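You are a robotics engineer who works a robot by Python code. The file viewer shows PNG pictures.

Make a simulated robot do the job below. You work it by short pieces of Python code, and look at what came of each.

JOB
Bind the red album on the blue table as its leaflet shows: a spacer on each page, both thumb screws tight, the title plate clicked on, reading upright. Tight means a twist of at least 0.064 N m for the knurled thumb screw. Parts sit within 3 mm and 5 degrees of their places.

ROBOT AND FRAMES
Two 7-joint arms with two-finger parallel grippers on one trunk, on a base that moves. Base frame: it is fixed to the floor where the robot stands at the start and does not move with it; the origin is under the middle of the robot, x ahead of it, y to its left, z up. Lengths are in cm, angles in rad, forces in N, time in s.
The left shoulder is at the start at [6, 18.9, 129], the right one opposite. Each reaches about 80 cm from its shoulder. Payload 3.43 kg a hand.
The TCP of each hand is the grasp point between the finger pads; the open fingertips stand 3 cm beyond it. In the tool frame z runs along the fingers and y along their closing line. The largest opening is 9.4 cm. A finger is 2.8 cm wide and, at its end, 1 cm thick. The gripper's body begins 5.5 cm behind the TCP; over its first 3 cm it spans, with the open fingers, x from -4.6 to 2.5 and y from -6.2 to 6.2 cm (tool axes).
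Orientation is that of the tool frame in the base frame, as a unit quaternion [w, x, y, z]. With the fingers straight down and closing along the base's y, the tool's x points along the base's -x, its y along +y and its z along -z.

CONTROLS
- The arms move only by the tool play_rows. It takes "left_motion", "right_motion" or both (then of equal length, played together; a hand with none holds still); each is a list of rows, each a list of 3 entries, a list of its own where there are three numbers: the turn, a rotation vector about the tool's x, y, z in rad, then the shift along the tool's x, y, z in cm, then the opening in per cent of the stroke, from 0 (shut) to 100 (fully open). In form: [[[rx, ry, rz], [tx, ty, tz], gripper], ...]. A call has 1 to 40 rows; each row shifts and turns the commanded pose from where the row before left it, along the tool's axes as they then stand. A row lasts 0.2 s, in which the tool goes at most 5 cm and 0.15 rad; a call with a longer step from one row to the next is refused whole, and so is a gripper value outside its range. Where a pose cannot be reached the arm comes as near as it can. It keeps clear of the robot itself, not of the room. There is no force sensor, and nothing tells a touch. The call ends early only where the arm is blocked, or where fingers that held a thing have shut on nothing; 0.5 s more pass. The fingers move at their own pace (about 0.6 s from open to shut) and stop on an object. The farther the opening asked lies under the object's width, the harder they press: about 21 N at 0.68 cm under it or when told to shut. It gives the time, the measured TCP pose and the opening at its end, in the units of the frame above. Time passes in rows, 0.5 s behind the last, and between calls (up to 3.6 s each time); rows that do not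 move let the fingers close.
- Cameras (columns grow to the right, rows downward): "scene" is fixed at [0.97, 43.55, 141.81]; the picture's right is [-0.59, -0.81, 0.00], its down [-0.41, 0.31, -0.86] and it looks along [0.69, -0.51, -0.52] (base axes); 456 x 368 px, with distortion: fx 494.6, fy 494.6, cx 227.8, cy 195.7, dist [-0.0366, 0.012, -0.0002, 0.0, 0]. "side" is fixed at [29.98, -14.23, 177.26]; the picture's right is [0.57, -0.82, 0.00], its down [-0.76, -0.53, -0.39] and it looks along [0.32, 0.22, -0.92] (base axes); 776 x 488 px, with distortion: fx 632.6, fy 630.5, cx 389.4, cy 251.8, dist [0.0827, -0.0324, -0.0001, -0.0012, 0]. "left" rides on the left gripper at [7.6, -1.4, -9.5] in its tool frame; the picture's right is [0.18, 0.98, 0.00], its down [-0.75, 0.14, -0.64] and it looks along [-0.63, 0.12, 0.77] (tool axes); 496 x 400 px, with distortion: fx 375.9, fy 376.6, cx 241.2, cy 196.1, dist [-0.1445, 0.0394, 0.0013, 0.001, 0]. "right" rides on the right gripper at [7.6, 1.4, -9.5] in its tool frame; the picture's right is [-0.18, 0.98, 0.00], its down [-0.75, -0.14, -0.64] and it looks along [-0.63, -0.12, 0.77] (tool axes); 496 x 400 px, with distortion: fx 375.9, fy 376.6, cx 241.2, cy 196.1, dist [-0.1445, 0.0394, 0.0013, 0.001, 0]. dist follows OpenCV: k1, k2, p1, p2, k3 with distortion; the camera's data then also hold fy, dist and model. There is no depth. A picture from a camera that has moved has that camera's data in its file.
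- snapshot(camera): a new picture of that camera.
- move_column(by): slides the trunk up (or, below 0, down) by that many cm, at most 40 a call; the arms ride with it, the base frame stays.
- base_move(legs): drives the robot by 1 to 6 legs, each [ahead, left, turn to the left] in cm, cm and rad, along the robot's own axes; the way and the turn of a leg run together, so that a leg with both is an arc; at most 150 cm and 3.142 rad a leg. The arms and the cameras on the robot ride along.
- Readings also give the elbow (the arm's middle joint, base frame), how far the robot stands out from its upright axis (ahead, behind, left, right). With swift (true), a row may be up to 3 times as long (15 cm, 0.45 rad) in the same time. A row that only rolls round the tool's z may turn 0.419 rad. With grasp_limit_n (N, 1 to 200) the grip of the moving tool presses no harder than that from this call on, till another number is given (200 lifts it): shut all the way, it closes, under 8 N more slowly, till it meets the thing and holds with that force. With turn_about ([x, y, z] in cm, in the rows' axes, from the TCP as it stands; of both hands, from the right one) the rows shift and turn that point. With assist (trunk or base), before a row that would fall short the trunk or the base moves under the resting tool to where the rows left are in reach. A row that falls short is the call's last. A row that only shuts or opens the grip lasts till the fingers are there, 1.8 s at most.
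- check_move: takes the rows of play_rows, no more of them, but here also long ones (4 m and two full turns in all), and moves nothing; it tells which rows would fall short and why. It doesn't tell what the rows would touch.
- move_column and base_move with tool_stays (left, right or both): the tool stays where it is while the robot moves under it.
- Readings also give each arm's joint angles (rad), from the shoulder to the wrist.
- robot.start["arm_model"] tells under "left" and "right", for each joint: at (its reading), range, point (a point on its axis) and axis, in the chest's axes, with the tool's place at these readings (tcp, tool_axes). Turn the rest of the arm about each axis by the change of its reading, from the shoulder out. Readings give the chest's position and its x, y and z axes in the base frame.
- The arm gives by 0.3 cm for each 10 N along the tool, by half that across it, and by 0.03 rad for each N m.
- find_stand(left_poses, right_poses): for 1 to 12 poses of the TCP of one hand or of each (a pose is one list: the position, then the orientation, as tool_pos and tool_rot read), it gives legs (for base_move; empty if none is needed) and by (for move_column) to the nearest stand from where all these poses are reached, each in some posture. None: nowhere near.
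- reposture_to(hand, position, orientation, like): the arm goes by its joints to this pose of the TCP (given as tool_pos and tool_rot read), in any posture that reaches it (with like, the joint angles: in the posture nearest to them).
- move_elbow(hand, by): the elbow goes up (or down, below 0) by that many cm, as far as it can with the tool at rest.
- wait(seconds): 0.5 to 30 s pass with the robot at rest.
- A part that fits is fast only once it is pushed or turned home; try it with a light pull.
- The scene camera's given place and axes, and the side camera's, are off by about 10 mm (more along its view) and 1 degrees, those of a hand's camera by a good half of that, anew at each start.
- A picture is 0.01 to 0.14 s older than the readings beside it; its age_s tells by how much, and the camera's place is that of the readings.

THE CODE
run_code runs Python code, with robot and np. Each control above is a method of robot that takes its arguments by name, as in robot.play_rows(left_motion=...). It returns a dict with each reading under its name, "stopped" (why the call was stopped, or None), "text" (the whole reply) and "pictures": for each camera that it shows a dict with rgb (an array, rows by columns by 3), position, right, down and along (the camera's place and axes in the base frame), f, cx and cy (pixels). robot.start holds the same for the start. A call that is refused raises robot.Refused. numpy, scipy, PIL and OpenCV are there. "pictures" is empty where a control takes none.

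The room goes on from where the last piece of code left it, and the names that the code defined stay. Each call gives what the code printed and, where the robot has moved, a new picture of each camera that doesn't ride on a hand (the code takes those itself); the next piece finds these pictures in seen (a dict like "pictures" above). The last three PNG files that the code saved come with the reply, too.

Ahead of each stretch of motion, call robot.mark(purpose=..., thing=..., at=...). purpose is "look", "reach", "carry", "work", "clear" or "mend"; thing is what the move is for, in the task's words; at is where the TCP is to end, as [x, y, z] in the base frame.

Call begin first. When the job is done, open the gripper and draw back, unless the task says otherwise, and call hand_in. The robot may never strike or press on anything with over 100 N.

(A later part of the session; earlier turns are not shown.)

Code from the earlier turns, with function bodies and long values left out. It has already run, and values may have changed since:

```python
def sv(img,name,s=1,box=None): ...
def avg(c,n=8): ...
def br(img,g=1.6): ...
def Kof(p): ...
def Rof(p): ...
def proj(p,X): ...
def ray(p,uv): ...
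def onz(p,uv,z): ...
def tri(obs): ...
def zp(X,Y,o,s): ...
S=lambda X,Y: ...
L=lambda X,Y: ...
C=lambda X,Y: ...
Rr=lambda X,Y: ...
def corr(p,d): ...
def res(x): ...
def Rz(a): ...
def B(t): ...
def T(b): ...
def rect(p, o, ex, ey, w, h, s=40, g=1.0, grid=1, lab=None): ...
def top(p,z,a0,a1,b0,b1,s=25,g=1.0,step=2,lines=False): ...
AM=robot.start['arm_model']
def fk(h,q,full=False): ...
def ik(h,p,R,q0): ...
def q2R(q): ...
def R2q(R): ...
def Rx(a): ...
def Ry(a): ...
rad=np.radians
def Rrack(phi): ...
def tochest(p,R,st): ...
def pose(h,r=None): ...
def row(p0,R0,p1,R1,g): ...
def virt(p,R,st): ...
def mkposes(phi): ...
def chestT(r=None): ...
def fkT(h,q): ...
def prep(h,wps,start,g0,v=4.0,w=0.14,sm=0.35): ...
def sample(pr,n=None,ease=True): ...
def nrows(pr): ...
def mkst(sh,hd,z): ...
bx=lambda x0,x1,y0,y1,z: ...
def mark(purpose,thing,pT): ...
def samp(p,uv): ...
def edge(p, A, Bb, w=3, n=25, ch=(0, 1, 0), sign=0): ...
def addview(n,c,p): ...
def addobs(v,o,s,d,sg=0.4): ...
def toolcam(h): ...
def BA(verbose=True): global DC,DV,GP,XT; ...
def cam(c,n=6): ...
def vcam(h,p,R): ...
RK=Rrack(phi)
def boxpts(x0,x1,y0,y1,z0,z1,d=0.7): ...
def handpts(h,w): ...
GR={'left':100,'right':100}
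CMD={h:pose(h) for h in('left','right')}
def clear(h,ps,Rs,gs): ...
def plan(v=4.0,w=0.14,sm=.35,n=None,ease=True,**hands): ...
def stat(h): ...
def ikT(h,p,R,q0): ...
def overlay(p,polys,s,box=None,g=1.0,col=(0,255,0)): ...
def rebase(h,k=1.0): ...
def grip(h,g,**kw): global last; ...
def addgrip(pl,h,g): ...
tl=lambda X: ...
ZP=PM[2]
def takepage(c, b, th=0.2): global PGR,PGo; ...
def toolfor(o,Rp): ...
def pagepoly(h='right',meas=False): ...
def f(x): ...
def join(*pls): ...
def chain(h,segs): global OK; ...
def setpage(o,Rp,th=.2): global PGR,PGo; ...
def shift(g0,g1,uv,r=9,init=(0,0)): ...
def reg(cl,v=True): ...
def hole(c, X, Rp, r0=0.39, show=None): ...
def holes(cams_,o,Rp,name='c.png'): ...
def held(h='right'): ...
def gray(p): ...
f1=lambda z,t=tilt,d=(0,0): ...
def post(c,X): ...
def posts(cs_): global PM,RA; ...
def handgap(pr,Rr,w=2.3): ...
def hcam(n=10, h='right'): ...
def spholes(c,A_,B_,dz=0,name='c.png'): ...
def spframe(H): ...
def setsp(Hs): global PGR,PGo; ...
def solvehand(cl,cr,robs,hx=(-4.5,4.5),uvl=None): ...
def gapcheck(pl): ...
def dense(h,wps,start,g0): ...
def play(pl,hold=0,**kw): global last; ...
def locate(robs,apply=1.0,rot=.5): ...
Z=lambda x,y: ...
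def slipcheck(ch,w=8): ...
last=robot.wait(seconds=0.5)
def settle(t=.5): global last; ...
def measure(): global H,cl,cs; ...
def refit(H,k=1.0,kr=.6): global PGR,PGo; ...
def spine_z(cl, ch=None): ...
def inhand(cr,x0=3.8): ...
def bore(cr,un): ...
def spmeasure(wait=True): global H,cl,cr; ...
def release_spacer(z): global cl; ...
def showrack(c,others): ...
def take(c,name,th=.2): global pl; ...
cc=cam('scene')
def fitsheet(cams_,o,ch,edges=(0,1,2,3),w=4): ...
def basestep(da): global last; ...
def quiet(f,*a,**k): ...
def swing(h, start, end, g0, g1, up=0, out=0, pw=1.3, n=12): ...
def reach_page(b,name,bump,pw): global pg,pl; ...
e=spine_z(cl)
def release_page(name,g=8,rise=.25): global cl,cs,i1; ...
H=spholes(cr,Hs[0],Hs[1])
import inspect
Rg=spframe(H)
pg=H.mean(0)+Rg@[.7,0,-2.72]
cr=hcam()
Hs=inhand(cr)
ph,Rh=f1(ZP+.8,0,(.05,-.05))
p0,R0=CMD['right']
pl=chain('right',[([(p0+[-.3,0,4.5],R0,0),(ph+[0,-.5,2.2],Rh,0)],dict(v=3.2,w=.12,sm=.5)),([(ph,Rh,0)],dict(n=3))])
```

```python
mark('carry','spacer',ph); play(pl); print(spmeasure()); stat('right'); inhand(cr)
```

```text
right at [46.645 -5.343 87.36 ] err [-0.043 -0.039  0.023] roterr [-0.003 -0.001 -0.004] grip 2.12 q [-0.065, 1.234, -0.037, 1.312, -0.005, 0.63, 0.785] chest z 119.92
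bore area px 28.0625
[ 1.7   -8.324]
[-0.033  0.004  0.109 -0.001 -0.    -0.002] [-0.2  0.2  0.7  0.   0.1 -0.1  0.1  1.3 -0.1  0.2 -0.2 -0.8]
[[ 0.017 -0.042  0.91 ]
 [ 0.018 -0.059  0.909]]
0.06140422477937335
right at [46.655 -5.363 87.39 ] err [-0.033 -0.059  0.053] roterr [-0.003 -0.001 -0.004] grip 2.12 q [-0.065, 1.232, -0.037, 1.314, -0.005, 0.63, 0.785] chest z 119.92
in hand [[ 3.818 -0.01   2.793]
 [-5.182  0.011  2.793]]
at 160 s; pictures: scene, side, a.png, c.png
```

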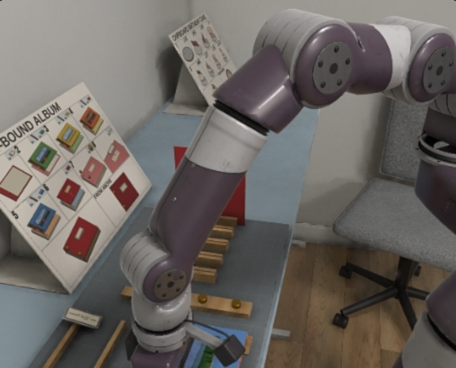

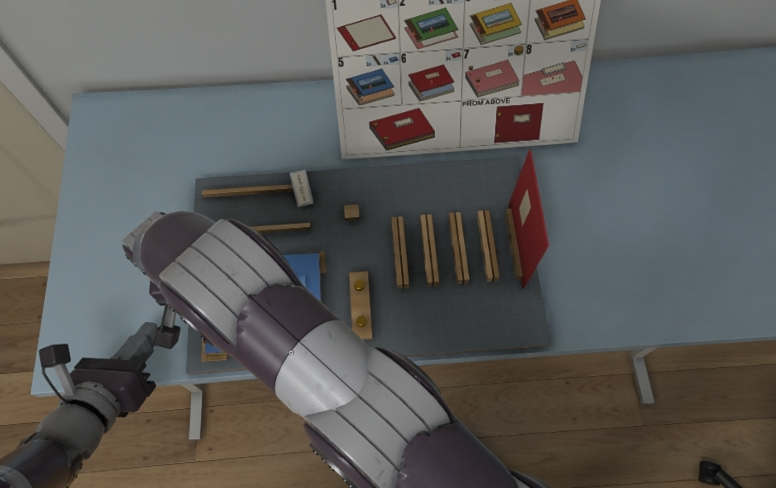

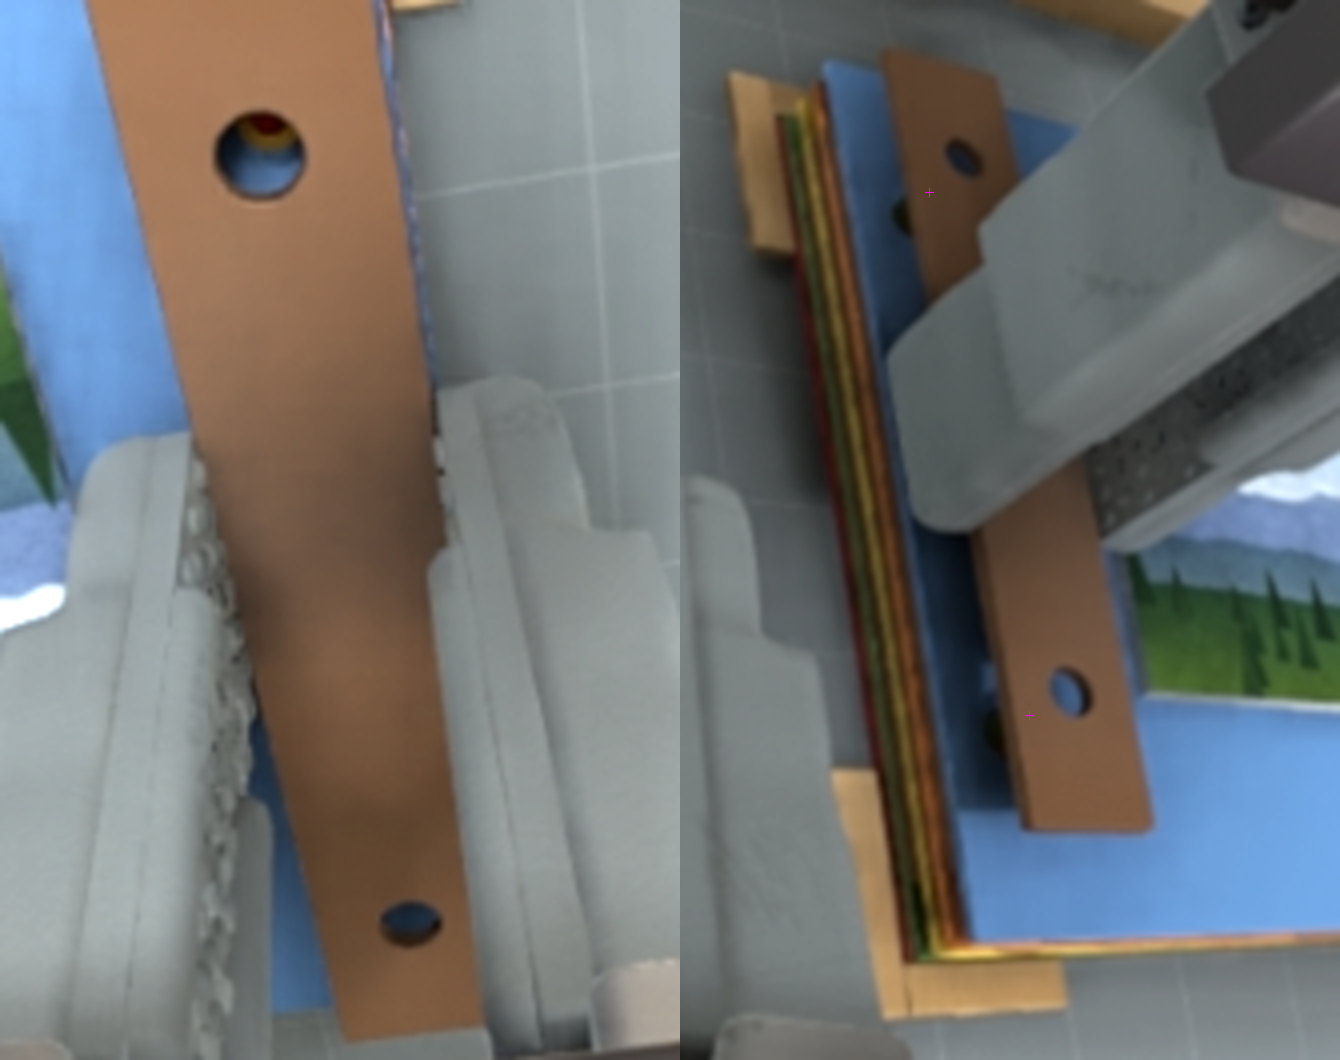

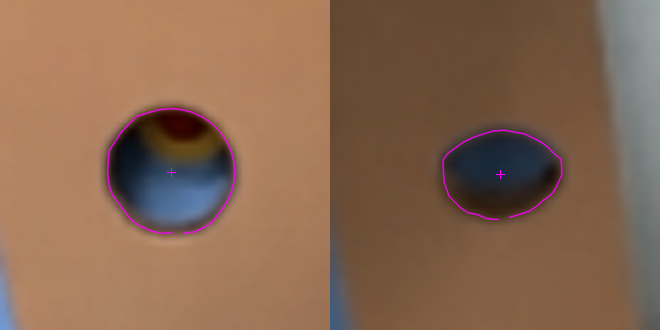

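```python
refit(H,.8,.5); p1,R1=f1(ZP+.38,0)
pl=chain('right',[([(p1,R1,0)],dict(n=2,ease=False))]); assert OK; play(pl); print(spmeasure())
```

```text
right 2 rows; near: {('posts', 'fing'): (0.71, 2), ('album', 'fing'): (0.43, 2), ('posts', 'held'): (0.01, 2), ('album', 'held'): (0.36, 2)}
every row is in reach
right at [46.641 -5.3   86.85 ] err [-0.023 -0.046  0.02 ] roterr [-0.003 -0.001 -0.005] grip 2.12 q [-0.065, 1.246, -0.037, 1.302, -0.005, 0.627, 0.787] chest z 119.92
bore area px 57.4375
[-0.298 -5.796]
[ 0.074 -0.01  -0.009 -0.001  0.    -0.003] [ 0.7 -0.  -0.1  0.   0.1 -0.3 -0.1 -0.7 -0.1 -0.5  0.3  0.6]
[[ 0.073 -0.001  0.372]
 [ 0.075 -0.028  0.37 ]]
0.07999184866495633
at 161 s; pictures: scene, side, a.png
```

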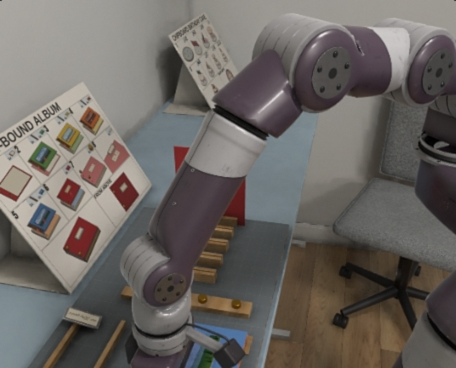

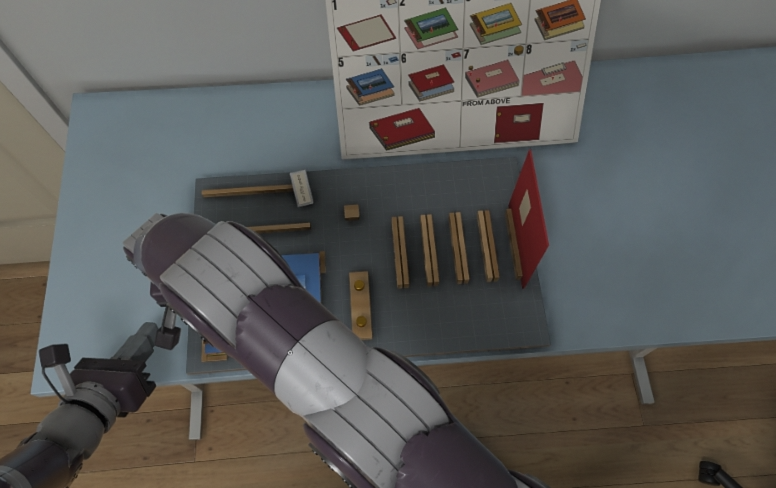

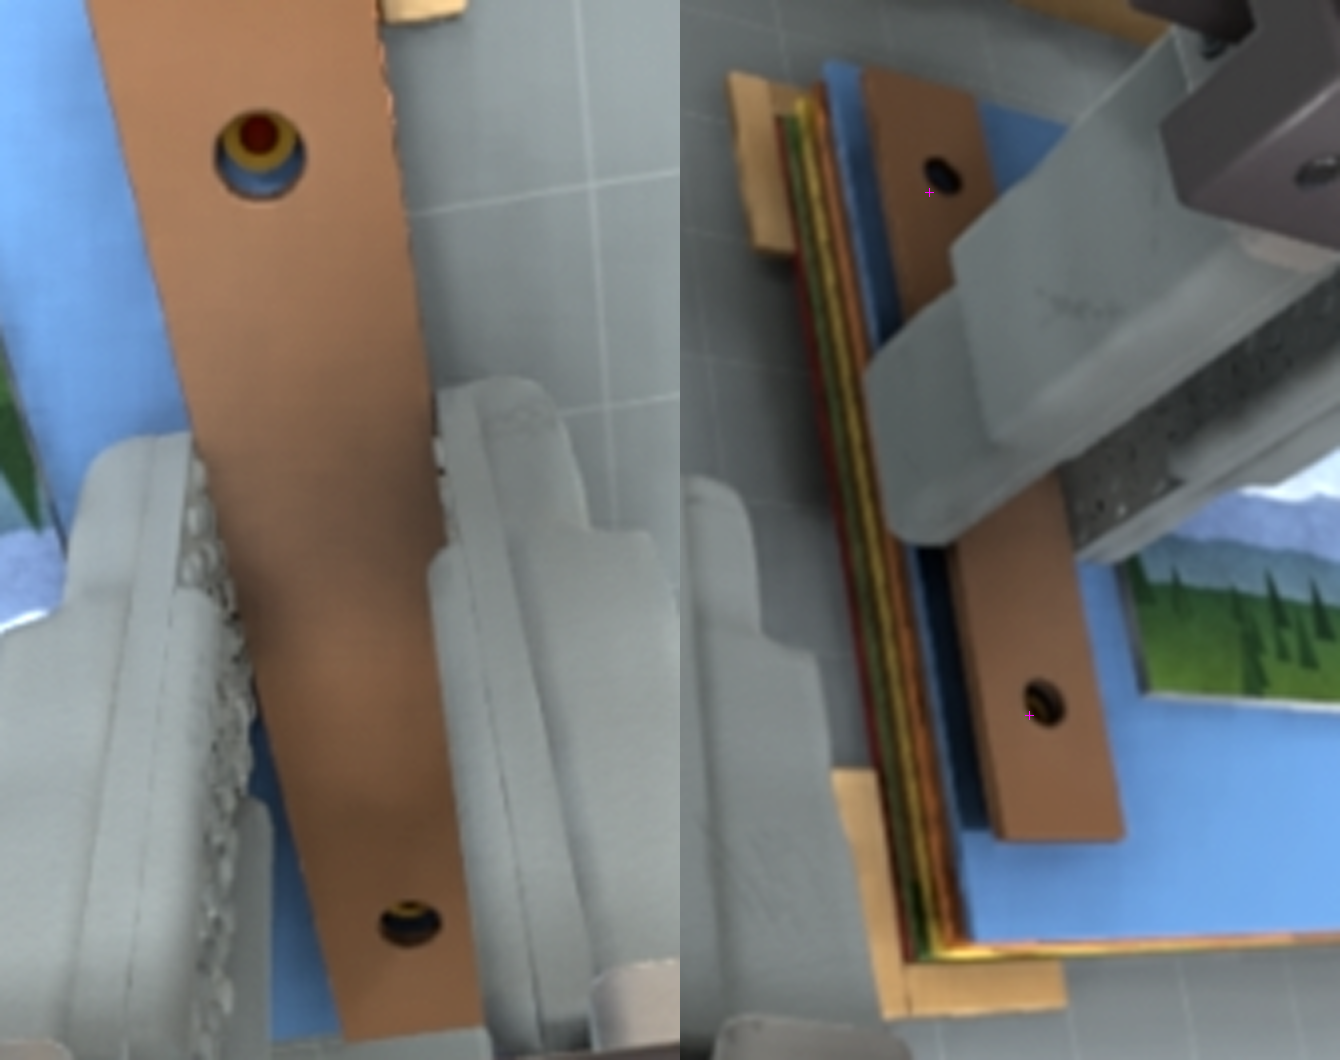

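```python
refit(H,1,.5); p1,R1=f1(ZP+.35,0); p2,R2=f1(ZP,0)
pl=chain('right',[([(p1,R1,0)],dict(n=1,ease=False)),([(p2,R2,0)],dict(n=2,ease=False))]); assert OK; play(pl); print(spmeasure())
```

```text
right 3 rows; near: {('posts', 'fing'): (0.7, 3), ('album', 'fing'): (0.06, 3), ('posts', 'held'): (-0.35, 3), ('album', 'held'): (-0.01, 3), ('table', 'fing'): (2.41, 3), ('table', 'held'): (2.34, 3)}
every row is in reach
right at [46.571 -5.307 86.56 ] err [-0.019 -0.066  0.101] roterr [-0.003 -0.001 -0.006] grip 2.12 q [-0.066, 1.251, -0.031, 1.3, -0.005, 0.618, 0.787] chest z 119.92
bore area px 53.8125
[1.245 1.088]
[-0.028 -0.048 -0.067 -0.001  0.002 -0.003] [-0.2 -0.3 -0.8 -0.   0.6 -0.2 -0.2 -0.6  0.  -0.8  0.3  0.6]
[[-0.034 -0.039 -0.059]
 [-0.033 -0.068 -0.077]]
0.07513787426048704
at 163 s; pictures: scene, side, a.png
```

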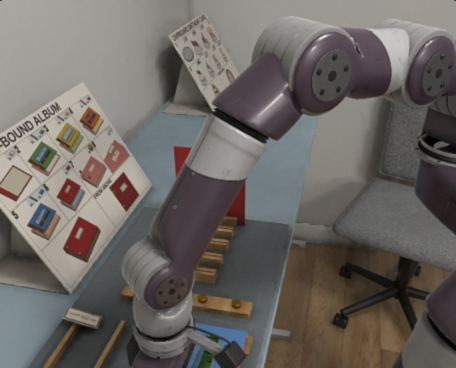

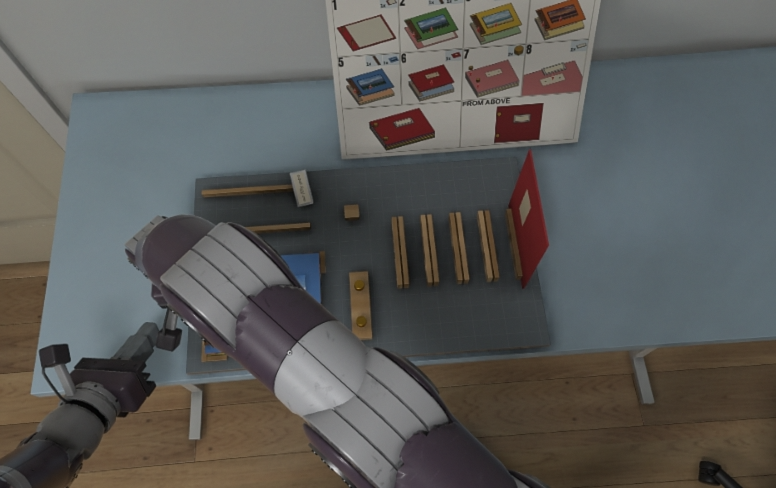

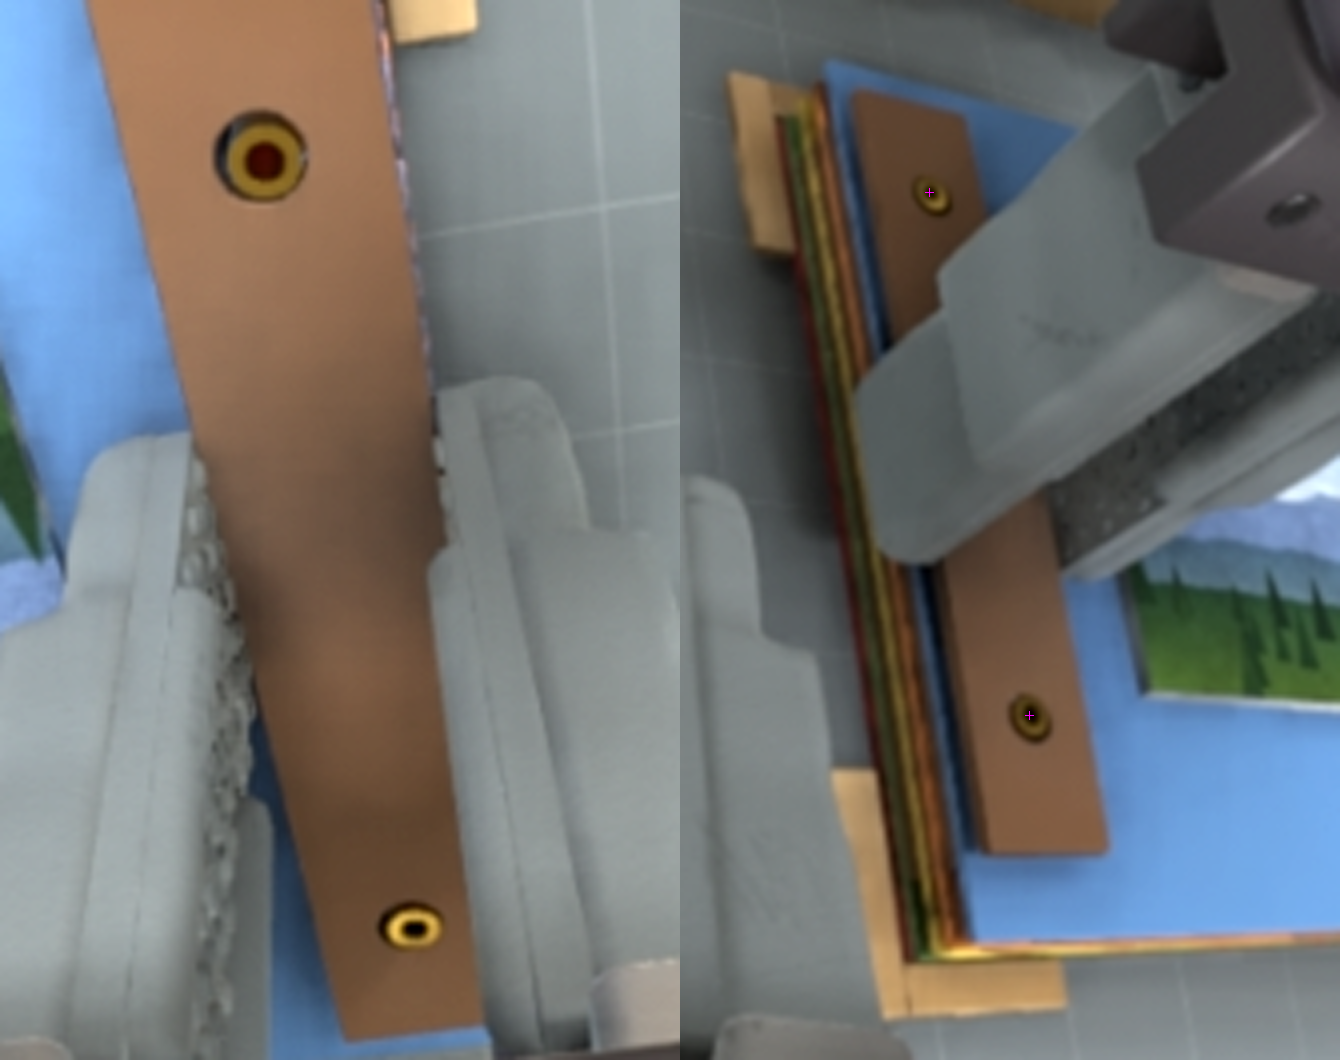

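```python
refit(H,.6,.3); release_spacer(83.44); sv(cam('right')['rgb'],'a.png',2)
```

```text
right 1 rows; near: {('table', 'fing'): (2.17, 1), ('posts', 'fing'): (0.68, 1), ('album', 'fing'): (-0.18, 1), ('table', 'held'): (2.1, 1), ('posts', 'held'): (-0.35, 1), ('album', 'held'): (-0.25, 1)}
every row is in reach
right at [46.589 -5.206 86.3  ] err [0.001 0.014 0.082] roterr [-0.003 -0.001 -0.007] grip 2.12 q [-0.066, 1.26, -0.033, 1.293, -0.005, 0.62, 0.789] chest z 119.92
None
right at [46.605 -5.219 86.3  ] err [0.016 0.001 0.082] roterr [-0.002  0.001 -0.001] grip 2.71 q [-0.066, 1.26, -0.033, 1.292, -0.005, 0.621, 0.782] chest z 119.92
right 2 rows; near: {('posts', 'fing'): (0.99, 1), ('album', 'fing'): (0.47, 1)}
every row is in reach
right at [46.504 -5.279 88.82 ] err [-0.084 -0.059  0.002] roterr [-0.001 -0.001 -0.001] grip 2.71 q [-0.068, 1.196, -0.035, 1.333, -0.003, 0.646, 0.782] chest z 119.91
post_n [42.832 -5.28  83.72 ] [array([42.832, -5.3  , 83.72 ])]
post_f [51.83  -5.273 83.722] [array([51.83 , -5.303, 83.722])]
at 165 s; pictures: scene, side, b.png, a.png
```

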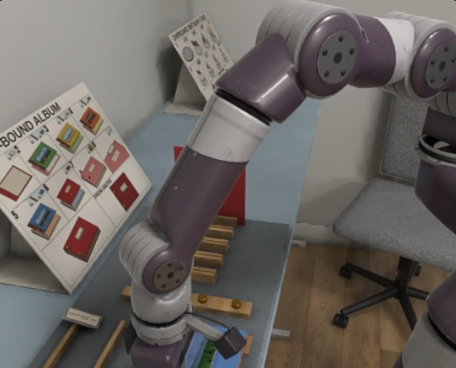

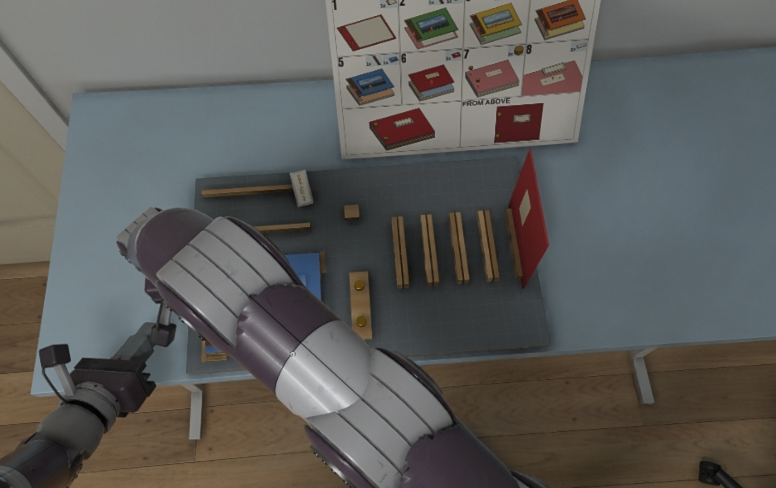

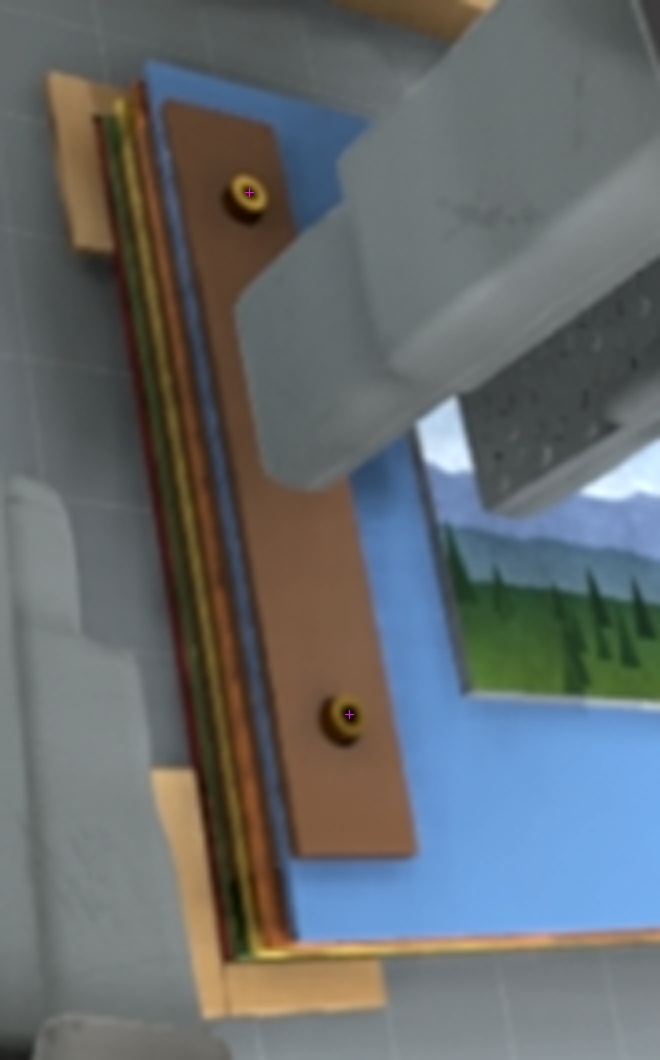

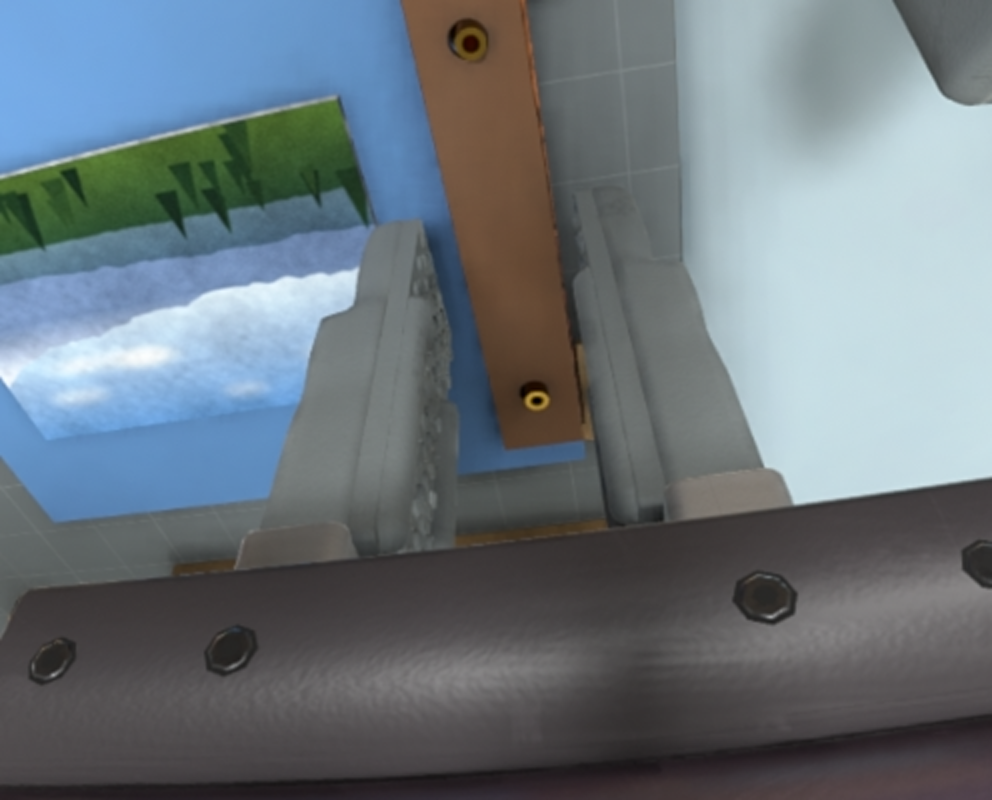

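```python
pg=np.array([45.58,-54.12,97.25]); p0,R0=CMD['right']
for bump,pw in [([-1,-2.5,10.5],1.25),([-3.5,0,11.5],1.3),([-3.5,0,8],1.3),([-5,0,6],1.3),([-5,0,3],1.3),([-2,0,6],1.3),([-2,-2,8],1.3),([0,0,0],1.)]:
    pl,s=quiet(chain,'right',[([(p0+[0,-3,1.5],R0,29),(pg+[-.6,0,6],RK,26,'j',bump,pw)],dict(sm=.6,v=3.7,w=.125)),([(pg+[0,0,.6],RK,26)],dict(n=4))])
    print(bump,pw,s[:500]); gapcheck(pl)
```

```text
[-1, -2.5, 10.5] 1.25 right 23 rows; near: {('posts', 'fing'): (2.44, 1), ('r', 'fing'): (0.94, 21)}
right hand would fall short: row 18, 19, 21, 22 (row 18: joint 2, 6 at its end (1 is at the shoulder); short by 2.0 cm and 0.105 rad; another posture of the arm reaches the last pose; with assist the robot looks for a place from which the rows are in reach)

gap to left hand 3.169245883456126
[-3.5, 0, 11.5] 1.3 right 22 rows; near: {('posts', 'fing'): (2.44, 1), ('r', 'fing'): (0.94, 20)}
every row is in reach

gap to left hand 3.169245883456126
[-3.5, 0, 8] 1.3 right 22 rows; near: {('posts', 'fing'): (2.43, 1), ('r', 'fing'): (0.94, 20)}
every row is in reach

gap to left hand 3.169245883456126
[-5, 0, 6] 1.3 right 22 rows; near: {('posts', 'fing'): (2.42, 1), ('r', 'fing'): (0.94, 20)}
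every row is in reach

gap to left hand 3.169245883456126
[-5, 0, 3] 1.3 right 22 rows; near: {('posts', 'fing'): (2.41, 1), ('r', 'body'): (2.47, 14), ('r', 'fing'): (0.07, 16)}
every row is in reach

gap to left hand 3.169245883456126
[-2, 0, 6] 1.3 right 22 rows; near: {('posts', 'fing'): (2.43, 1), ('r', 'fing'): (0.94, 20)}
every row is in reach

gap to left hand 3.169245883456126
[-2, -2, 8] 1.3 right 23 rows; near: {('posts', 'fing'): (2.42, 1), ('r', 'fing'): (0.94, 21)}
every row is in reach

gap to left hand 3.169245883456126
[0, 0, 0] 1.0 right 22 rows; near: {('posts', 'fing'): (2.42, 1), ('r', 'body'): (0.18, 14), ('r', 'fing'): (-0.2, 16)}
every row is in reach

gap to left hand 3.169245883456126
at 165 s; pictures: scene, side
```

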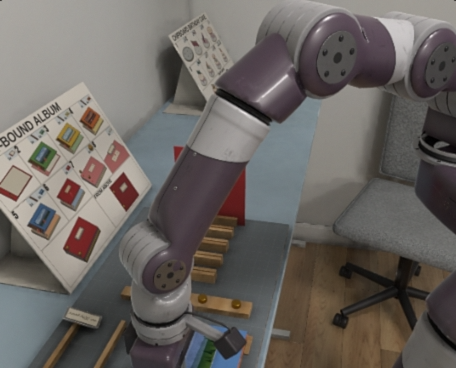

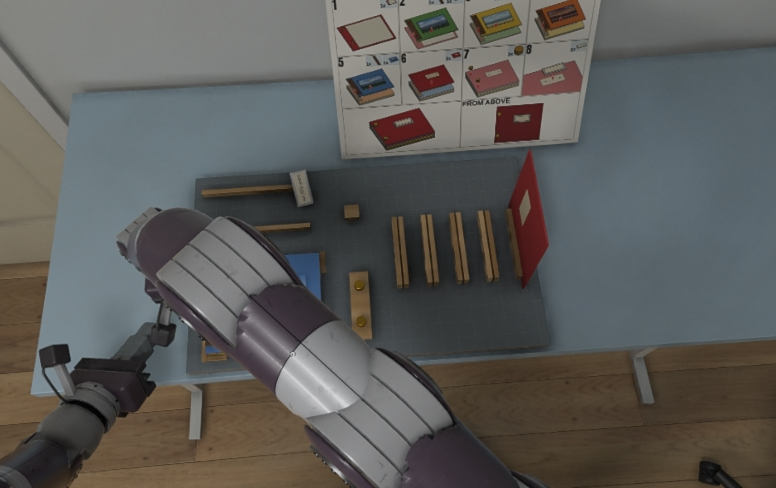

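```python
reach_page(-54.12,'cover',[-3.5,0,8],1.3)
cr=hcam(); p,R=CMD['right']; showrack('r','')
```

```text
right 22 rows; near: {('posts', 'fing'): (2.43, 1), ('r', 'fing'): (0.94, 20)}
every row is in reach
gap to left hand 3.169245883456126
{('posts', 'fing'): (2.42, 1), ('r', 'fing'): (1.82, 16)}
right at [ 45.391 -54.287  97.77 ] err [-0.189 -0.167 -0.08 ] roterr [-0.002  0.004 -0.005] grip 2.4 q [1.464, 0.614, 0.92, 1.92, -0.719, -1.543, -0.213] chest z 119.92
at 170 s; pictures: scene, side, a.png
```

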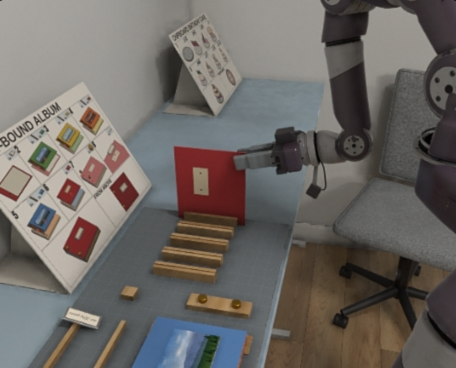

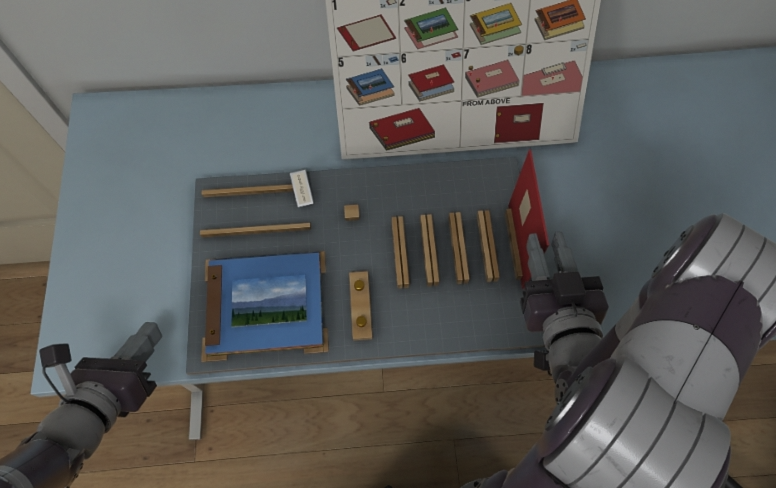

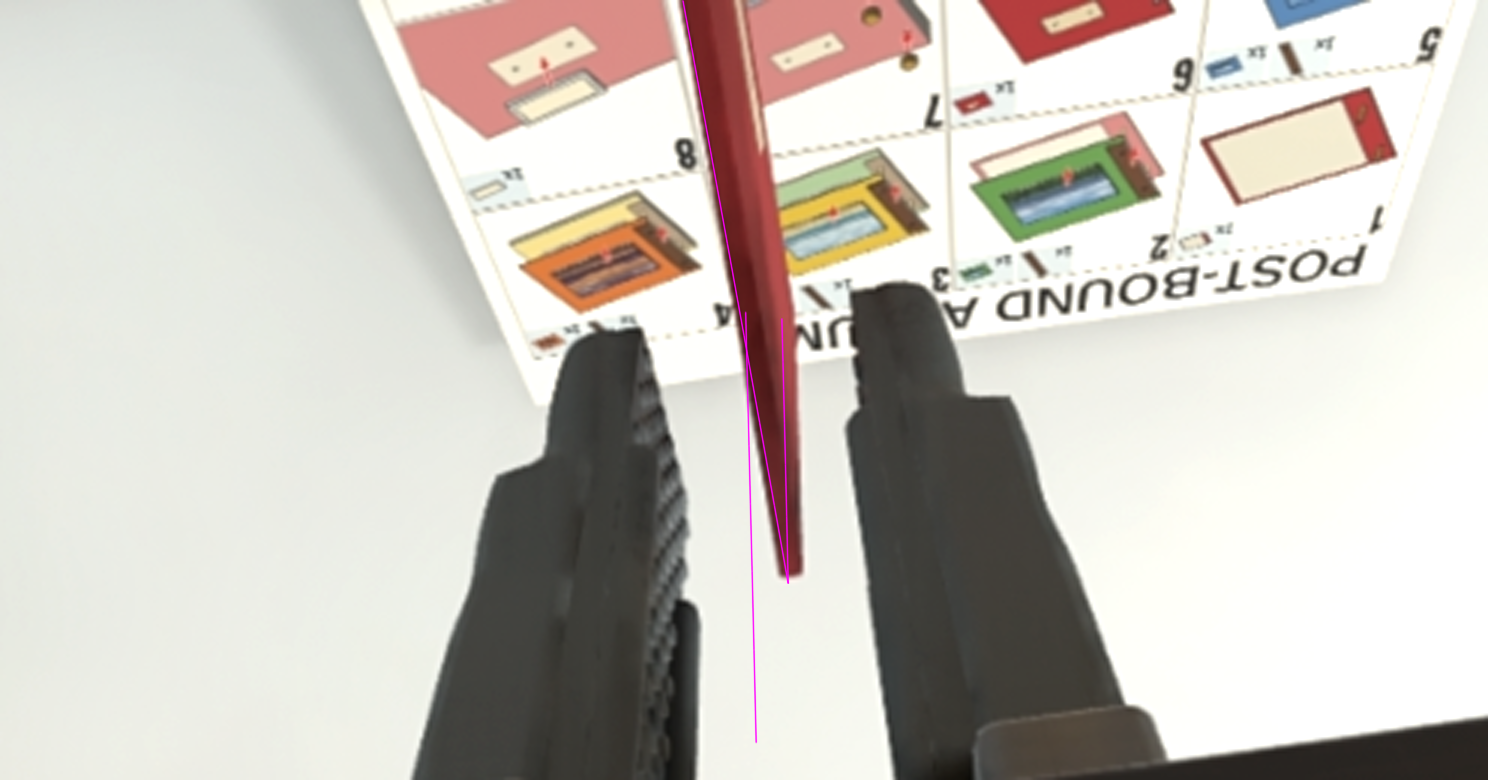

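```python
pg=np.array([45.60,-54.07,97.25]); take('r','cover',.32); print(slipcheck(None,4)); sv(cam('right')['rgb'],'a.png',2)
```

```text
right 1 rows; near: {('r', 'fing'): (0.61, 1)}
every row is in reach
right at [ 45.426 -54.071  97.48 ] err [-0.174 -0.001  0.23 ] roterr [-0.001  0.002 -0.006] grip 0.23 q [1.463, 0.63, 0.923, 1.906, -0.716, -1.546, -0.215] chest z 119.92
right 4 rows; near: {('table', 'held'): (0.17, 1), ('racks', 'held'): (-1.49, 2)}
every row is in reach
right at [ 45.558 -54.256  98.24 ] err [-0.042 -0.186 -0.01 ] roterr [ 0.002  0.007 -0.005] grip 0.23 q [1.463, 0.597, 0.915, 1.936, -0.717, -1.531, -0.204] chest z 119.91
top edge off px 0.6999999999999797 0.5999999999999801
True
at 172 s; pictures: scene, side, b.png, a.png
```

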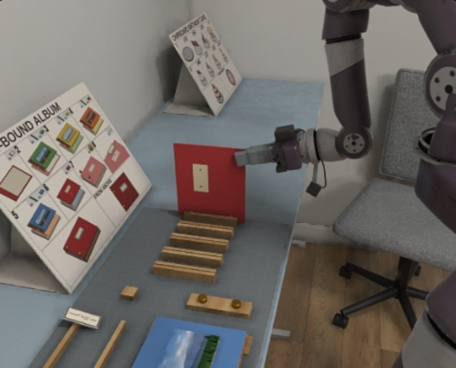

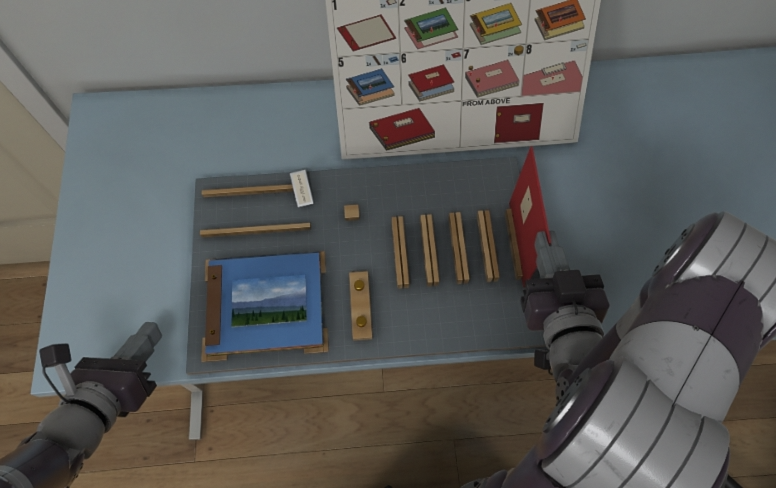

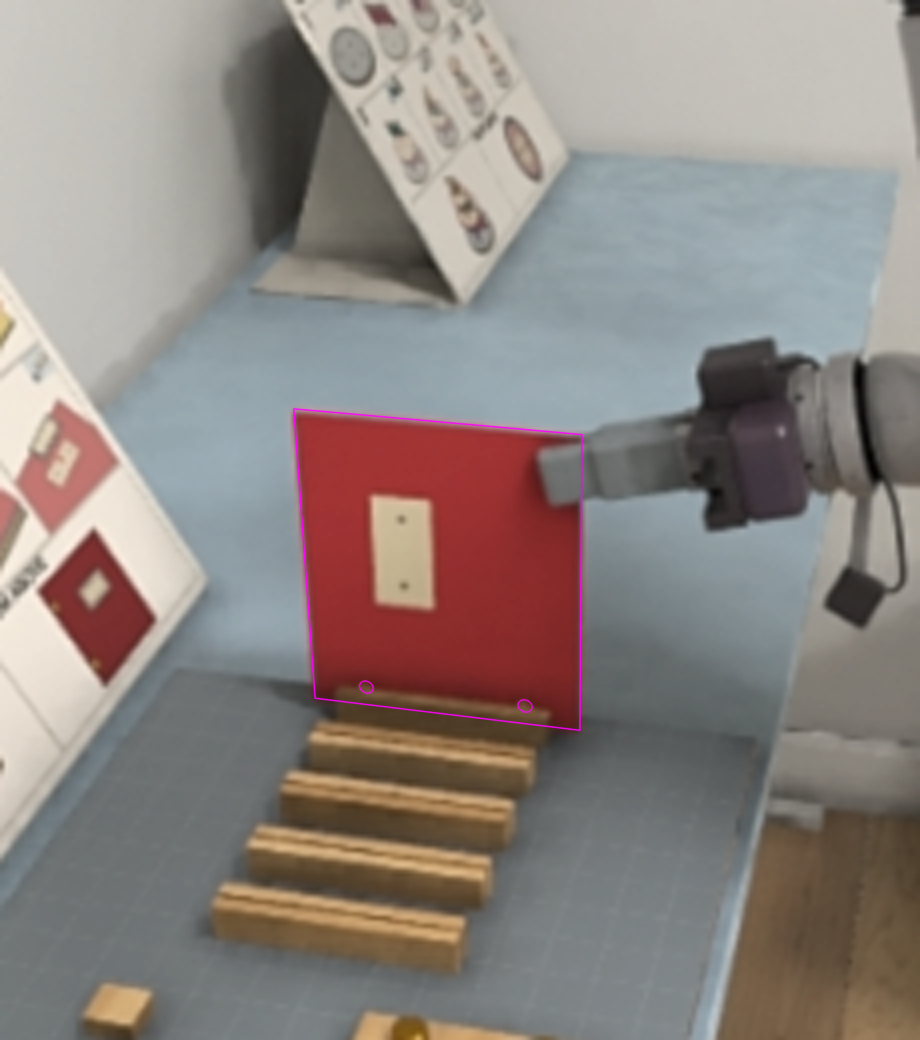

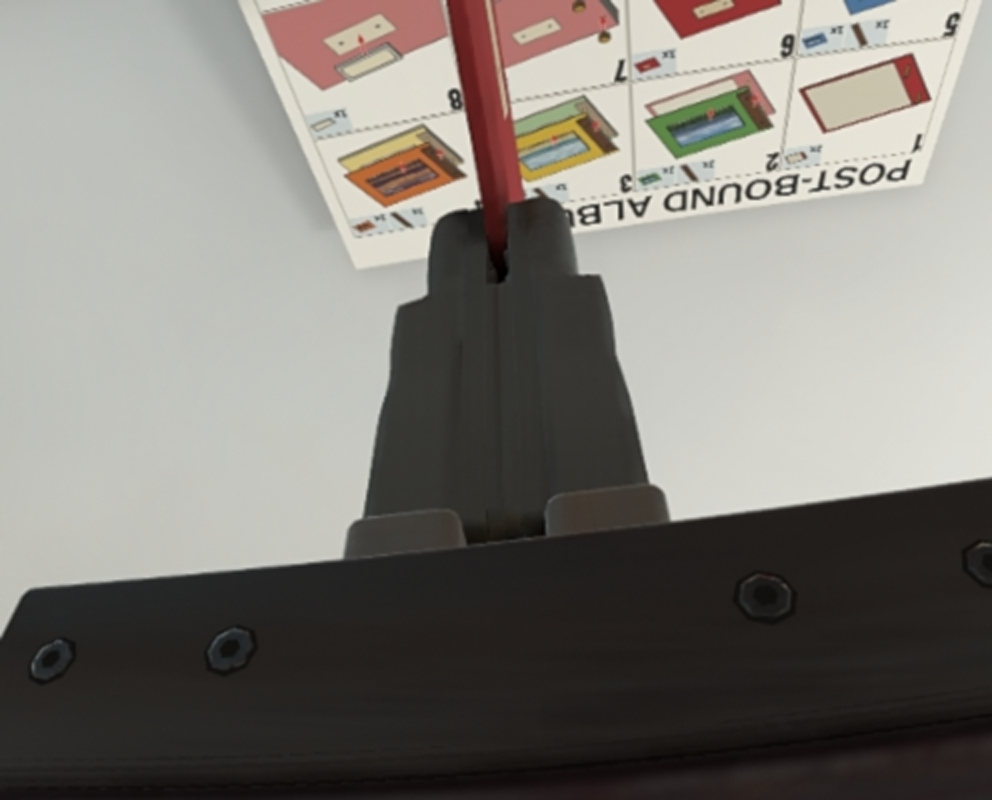

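```python
pl=chain('right',[([(pg+[0,0,2.8],RK,0)],dict(n=5,ease=False))]); assert OK; play(pl); print(slipcheck(None,4))
import linecache
ks=[k for k in linecache.cache if not k.startswith('/')]; print(len(ks),ks[-5:])
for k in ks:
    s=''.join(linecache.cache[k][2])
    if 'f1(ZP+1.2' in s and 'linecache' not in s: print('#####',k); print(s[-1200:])
```

```text
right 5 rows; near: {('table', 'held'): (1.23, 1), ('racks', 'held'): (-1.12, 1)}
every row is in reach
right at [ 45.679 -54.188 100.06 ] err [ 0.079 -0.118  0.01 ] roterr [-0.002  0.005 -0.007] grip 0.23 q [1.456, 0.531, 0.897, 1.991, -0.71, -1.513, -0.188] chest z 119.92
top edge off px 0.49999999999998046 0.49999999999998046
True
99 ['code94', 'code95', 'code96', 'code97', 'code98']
at 174 s; pictures: scene, side, b.png
```

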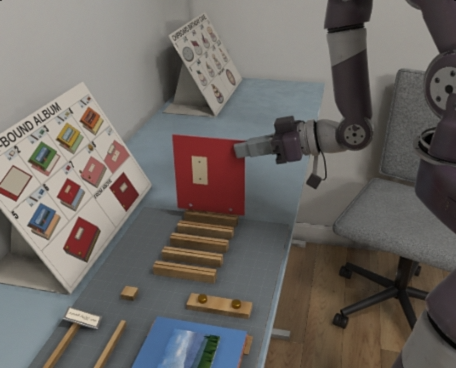

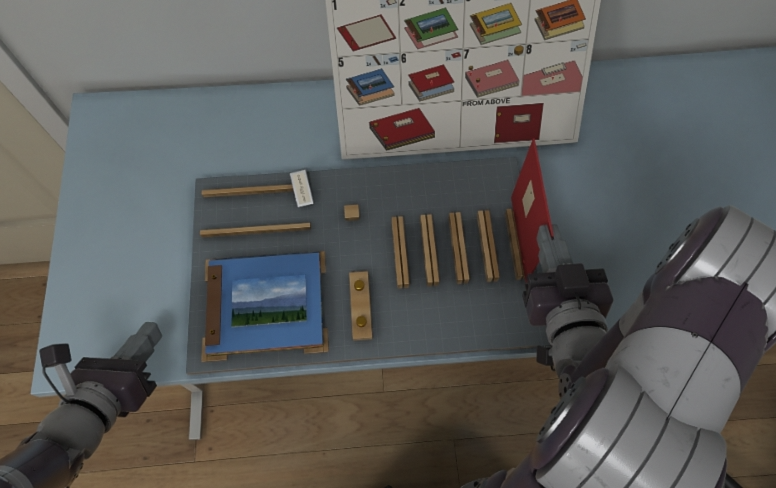

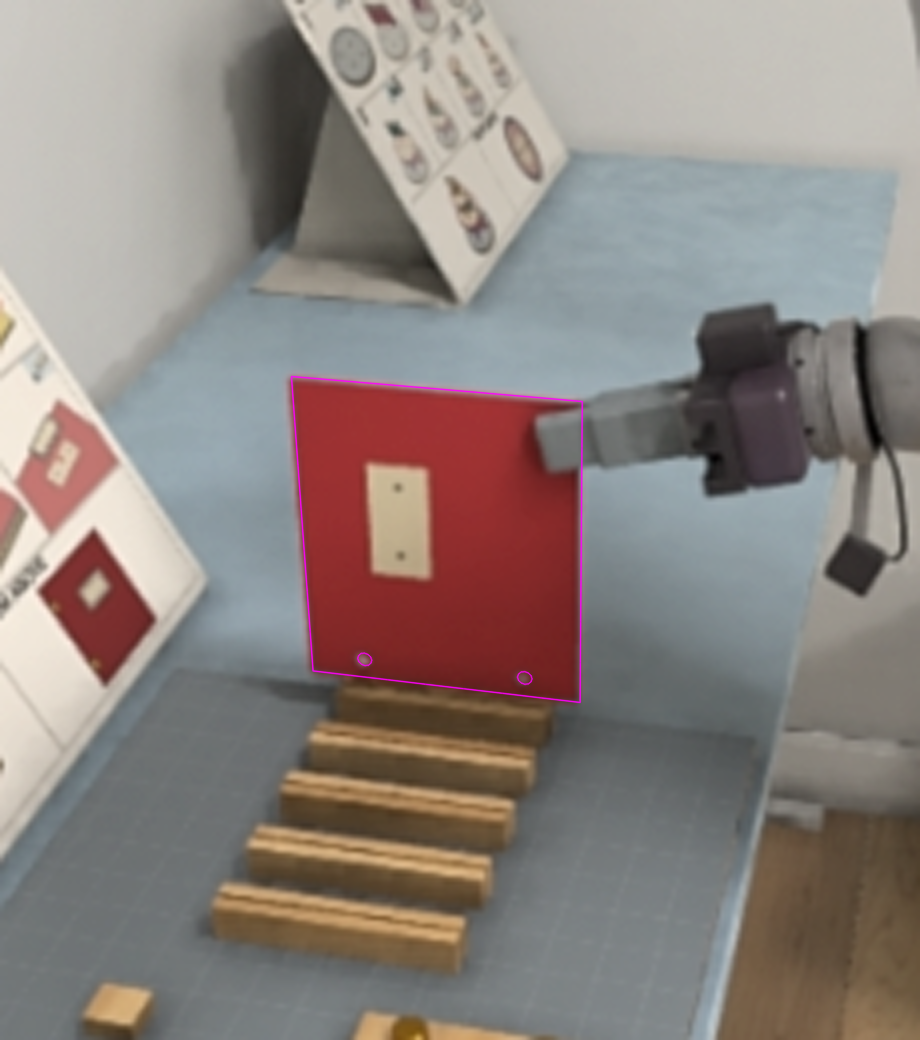

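```python
cl=reg(cam('left',10),False); cs=cam('side'); posts([cl,cs])
ph,Rh=f1(ZP+1.25,d=(.1,.1)); print(ph)
pl=chain('right',[([(pg+[.5,0,5],RK,0),([45.5,-38,98.8],Rx(rad(40))@RK,0),(ph+[0,0,3],Rh,0),(ph,Rh,0)],dict(sm=.5,v=3.2,w=.13))]); assert OK
c_=clear('right',*pl['right'][1:],[0]*40); print(c_); assert all(v[0]>.8 for k,v in c_.items())
mark('carry','cover',f1(ZP)[0]); play(pl); e=measure(); print(e)
sv(overlay(cl,pagepoly(),3,(240,0,496,300),1.3,(255,0,255)),'a.png')
```

```text
post_n [42.832 -5.3   83.72 ] [array([42.832, -5.28 , 83.72 ]), array([42.832, -5.27 , 83.72 ])]
post_f [51.83  -5.303 83.722] [array([51.83 , -5.283, 83.722]), array([51.84 , -5.303, 83.722])]
[ 38.81  -20.127  86.119]
right 15 rows; near: {('racks', 'held'): (1.19, 1), ('album', 'fing'): (1.3, 15), ('posts', 'held'): (0.89, 15), ('album', 'held'): (1.15, 15), ('table', 'body'): (2.17, 15)}
every row is in reach
{('racks', 'held'): (1.19, 1), ('album', 'fing'): (1.3, 15), ('posts', 'held'): (0.89, 15), ('album', 'held'): (1.15, 15), ('table', 'body'): (2.17, 15)}
STOP stopped in row 9 (right hand): the arm was blocked (arm near the robot's body); the commanded pose is now the measured one time_s: 176.0
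left_tool_pos: [29.44, 28.08, 88.29]
left_tool_rot: [-0.016, 0.826, 0.262, 0.499]
left_grip_width: 0.0
left_joint angles: [-0.204, 1.133, 0.476, 1.169, 2.072, 0.836, 0.642]
left_elbow: [7.98, 10.12, 122.78]
right_tool_pos: [57.04, 0.51, 97.45]
right_tool_rot: [0.422, -0.02, 0.768, 0.481]
right_grip_width: 0.23
right_joint angles: [0.648, 0.709, 1.038, 1.965, -0.134, -1.957, 0.749]
right_elbow: [52.64, -7.02, 125.82]
right joints allow a turn about the tool's z of: [2.269, -3.665]
trunk travel left (down, up): [-77.2, 21.8]
robot x, y, heading: [14.18, -26.97, 1.389]
stands out: [59.5, 25.6, 26.5, 41.7]
chest position: [14.41, -26.98, 119.92]
chest axes: [[0.1735, 0.9848, -0.001], [-0.9848, 0.1735, 0.0017], [0.0018, 0.0006, 1.0]]
stopped in row 9 (right hand): the arm was blocked (arm near the robot's body); the commanded pose is now the measured one
Traceback (most recent call last):
  File "code100", line 5, in <module>
    mark('carry','cover',f1(ZP)[0]); play(pl); e=measure(); print(e)
                                     ~~~~^^^^
  File "code47", line 10, in play
    raise RuntimeError('stopped')
RuntimeError: stopped
at 176 s; pictures: scene, side
```

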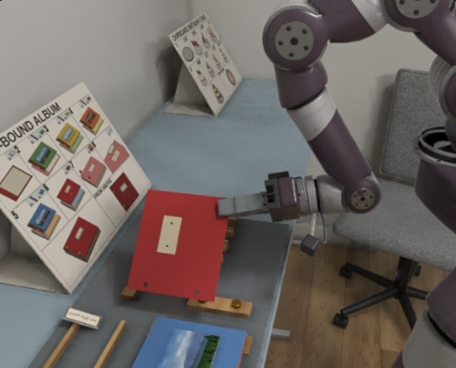

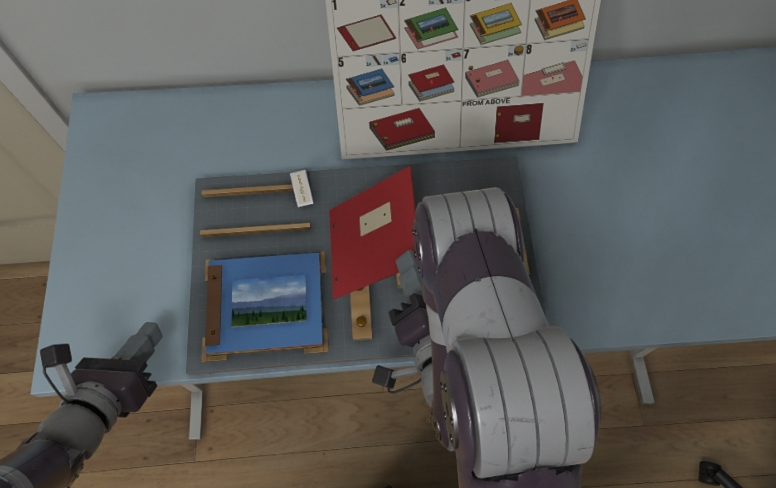

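```python
print(pl['right'][1]); stat('right'); print(CMD['right'],GR)
print([ (j) for j in zip(AM['right']['range'])])
q=np.array(last['right_joint angles'])
for p_,R_ in zip(pl['right'][1][7:],pl['right'][2][7:]):
    q,e=ikT('right',p_,R_,q); print(p_,q,round(e,3))
cc=cam('scene'); sv(overlay(cc,pagepoly(),3,(80,100,456,368),1.3,(255,0,255)),'b.png')
p0,R0=CMD['right']
for via in ([44,-26,94.5],[45,-25,96],[43,-24,92]):
    pl2=chain('right',[([(via,Rx(rad(68))@RK,0),(ph+[0,0,3],Rh,0),(ph,Rh,0)],dict(sm=.5,v=3.,w=.12))])
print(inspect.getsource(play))
```

```text
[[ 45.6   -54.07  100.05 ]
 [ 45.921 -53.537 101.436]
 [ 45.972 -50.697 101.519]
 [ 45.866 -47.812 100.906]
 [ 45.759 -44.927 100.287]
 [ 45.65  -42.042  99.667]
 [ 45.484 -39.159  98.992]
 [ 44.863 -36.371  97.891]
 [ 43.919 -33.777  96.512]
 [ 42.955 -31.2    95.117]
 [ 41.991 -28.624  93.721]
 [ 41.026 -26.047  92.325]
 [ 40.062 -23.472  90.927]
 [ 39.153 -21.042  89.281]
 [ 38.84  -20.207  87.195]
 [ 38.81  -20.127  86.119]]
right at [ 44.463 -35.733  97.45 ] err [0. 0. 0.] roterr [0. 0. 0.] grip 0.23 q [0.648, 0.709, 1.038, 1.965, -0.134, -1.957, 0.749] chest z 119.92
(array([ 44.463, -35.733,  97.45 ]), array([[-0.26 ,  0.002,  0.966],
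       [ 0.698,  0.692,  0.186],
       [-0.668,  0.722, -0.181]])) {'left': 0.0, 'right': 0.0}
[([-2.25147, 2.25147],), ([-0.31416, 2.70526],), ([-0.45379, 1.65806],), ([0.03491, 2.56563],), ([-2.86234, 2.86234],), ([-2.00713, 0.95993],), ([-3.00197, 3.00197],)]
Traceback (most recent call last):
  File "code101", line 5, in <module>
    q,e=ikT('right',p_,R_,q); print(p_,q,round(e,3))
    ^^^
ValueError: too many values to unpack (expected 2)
at 176 s; pictures: none, as the robot has not moved
```

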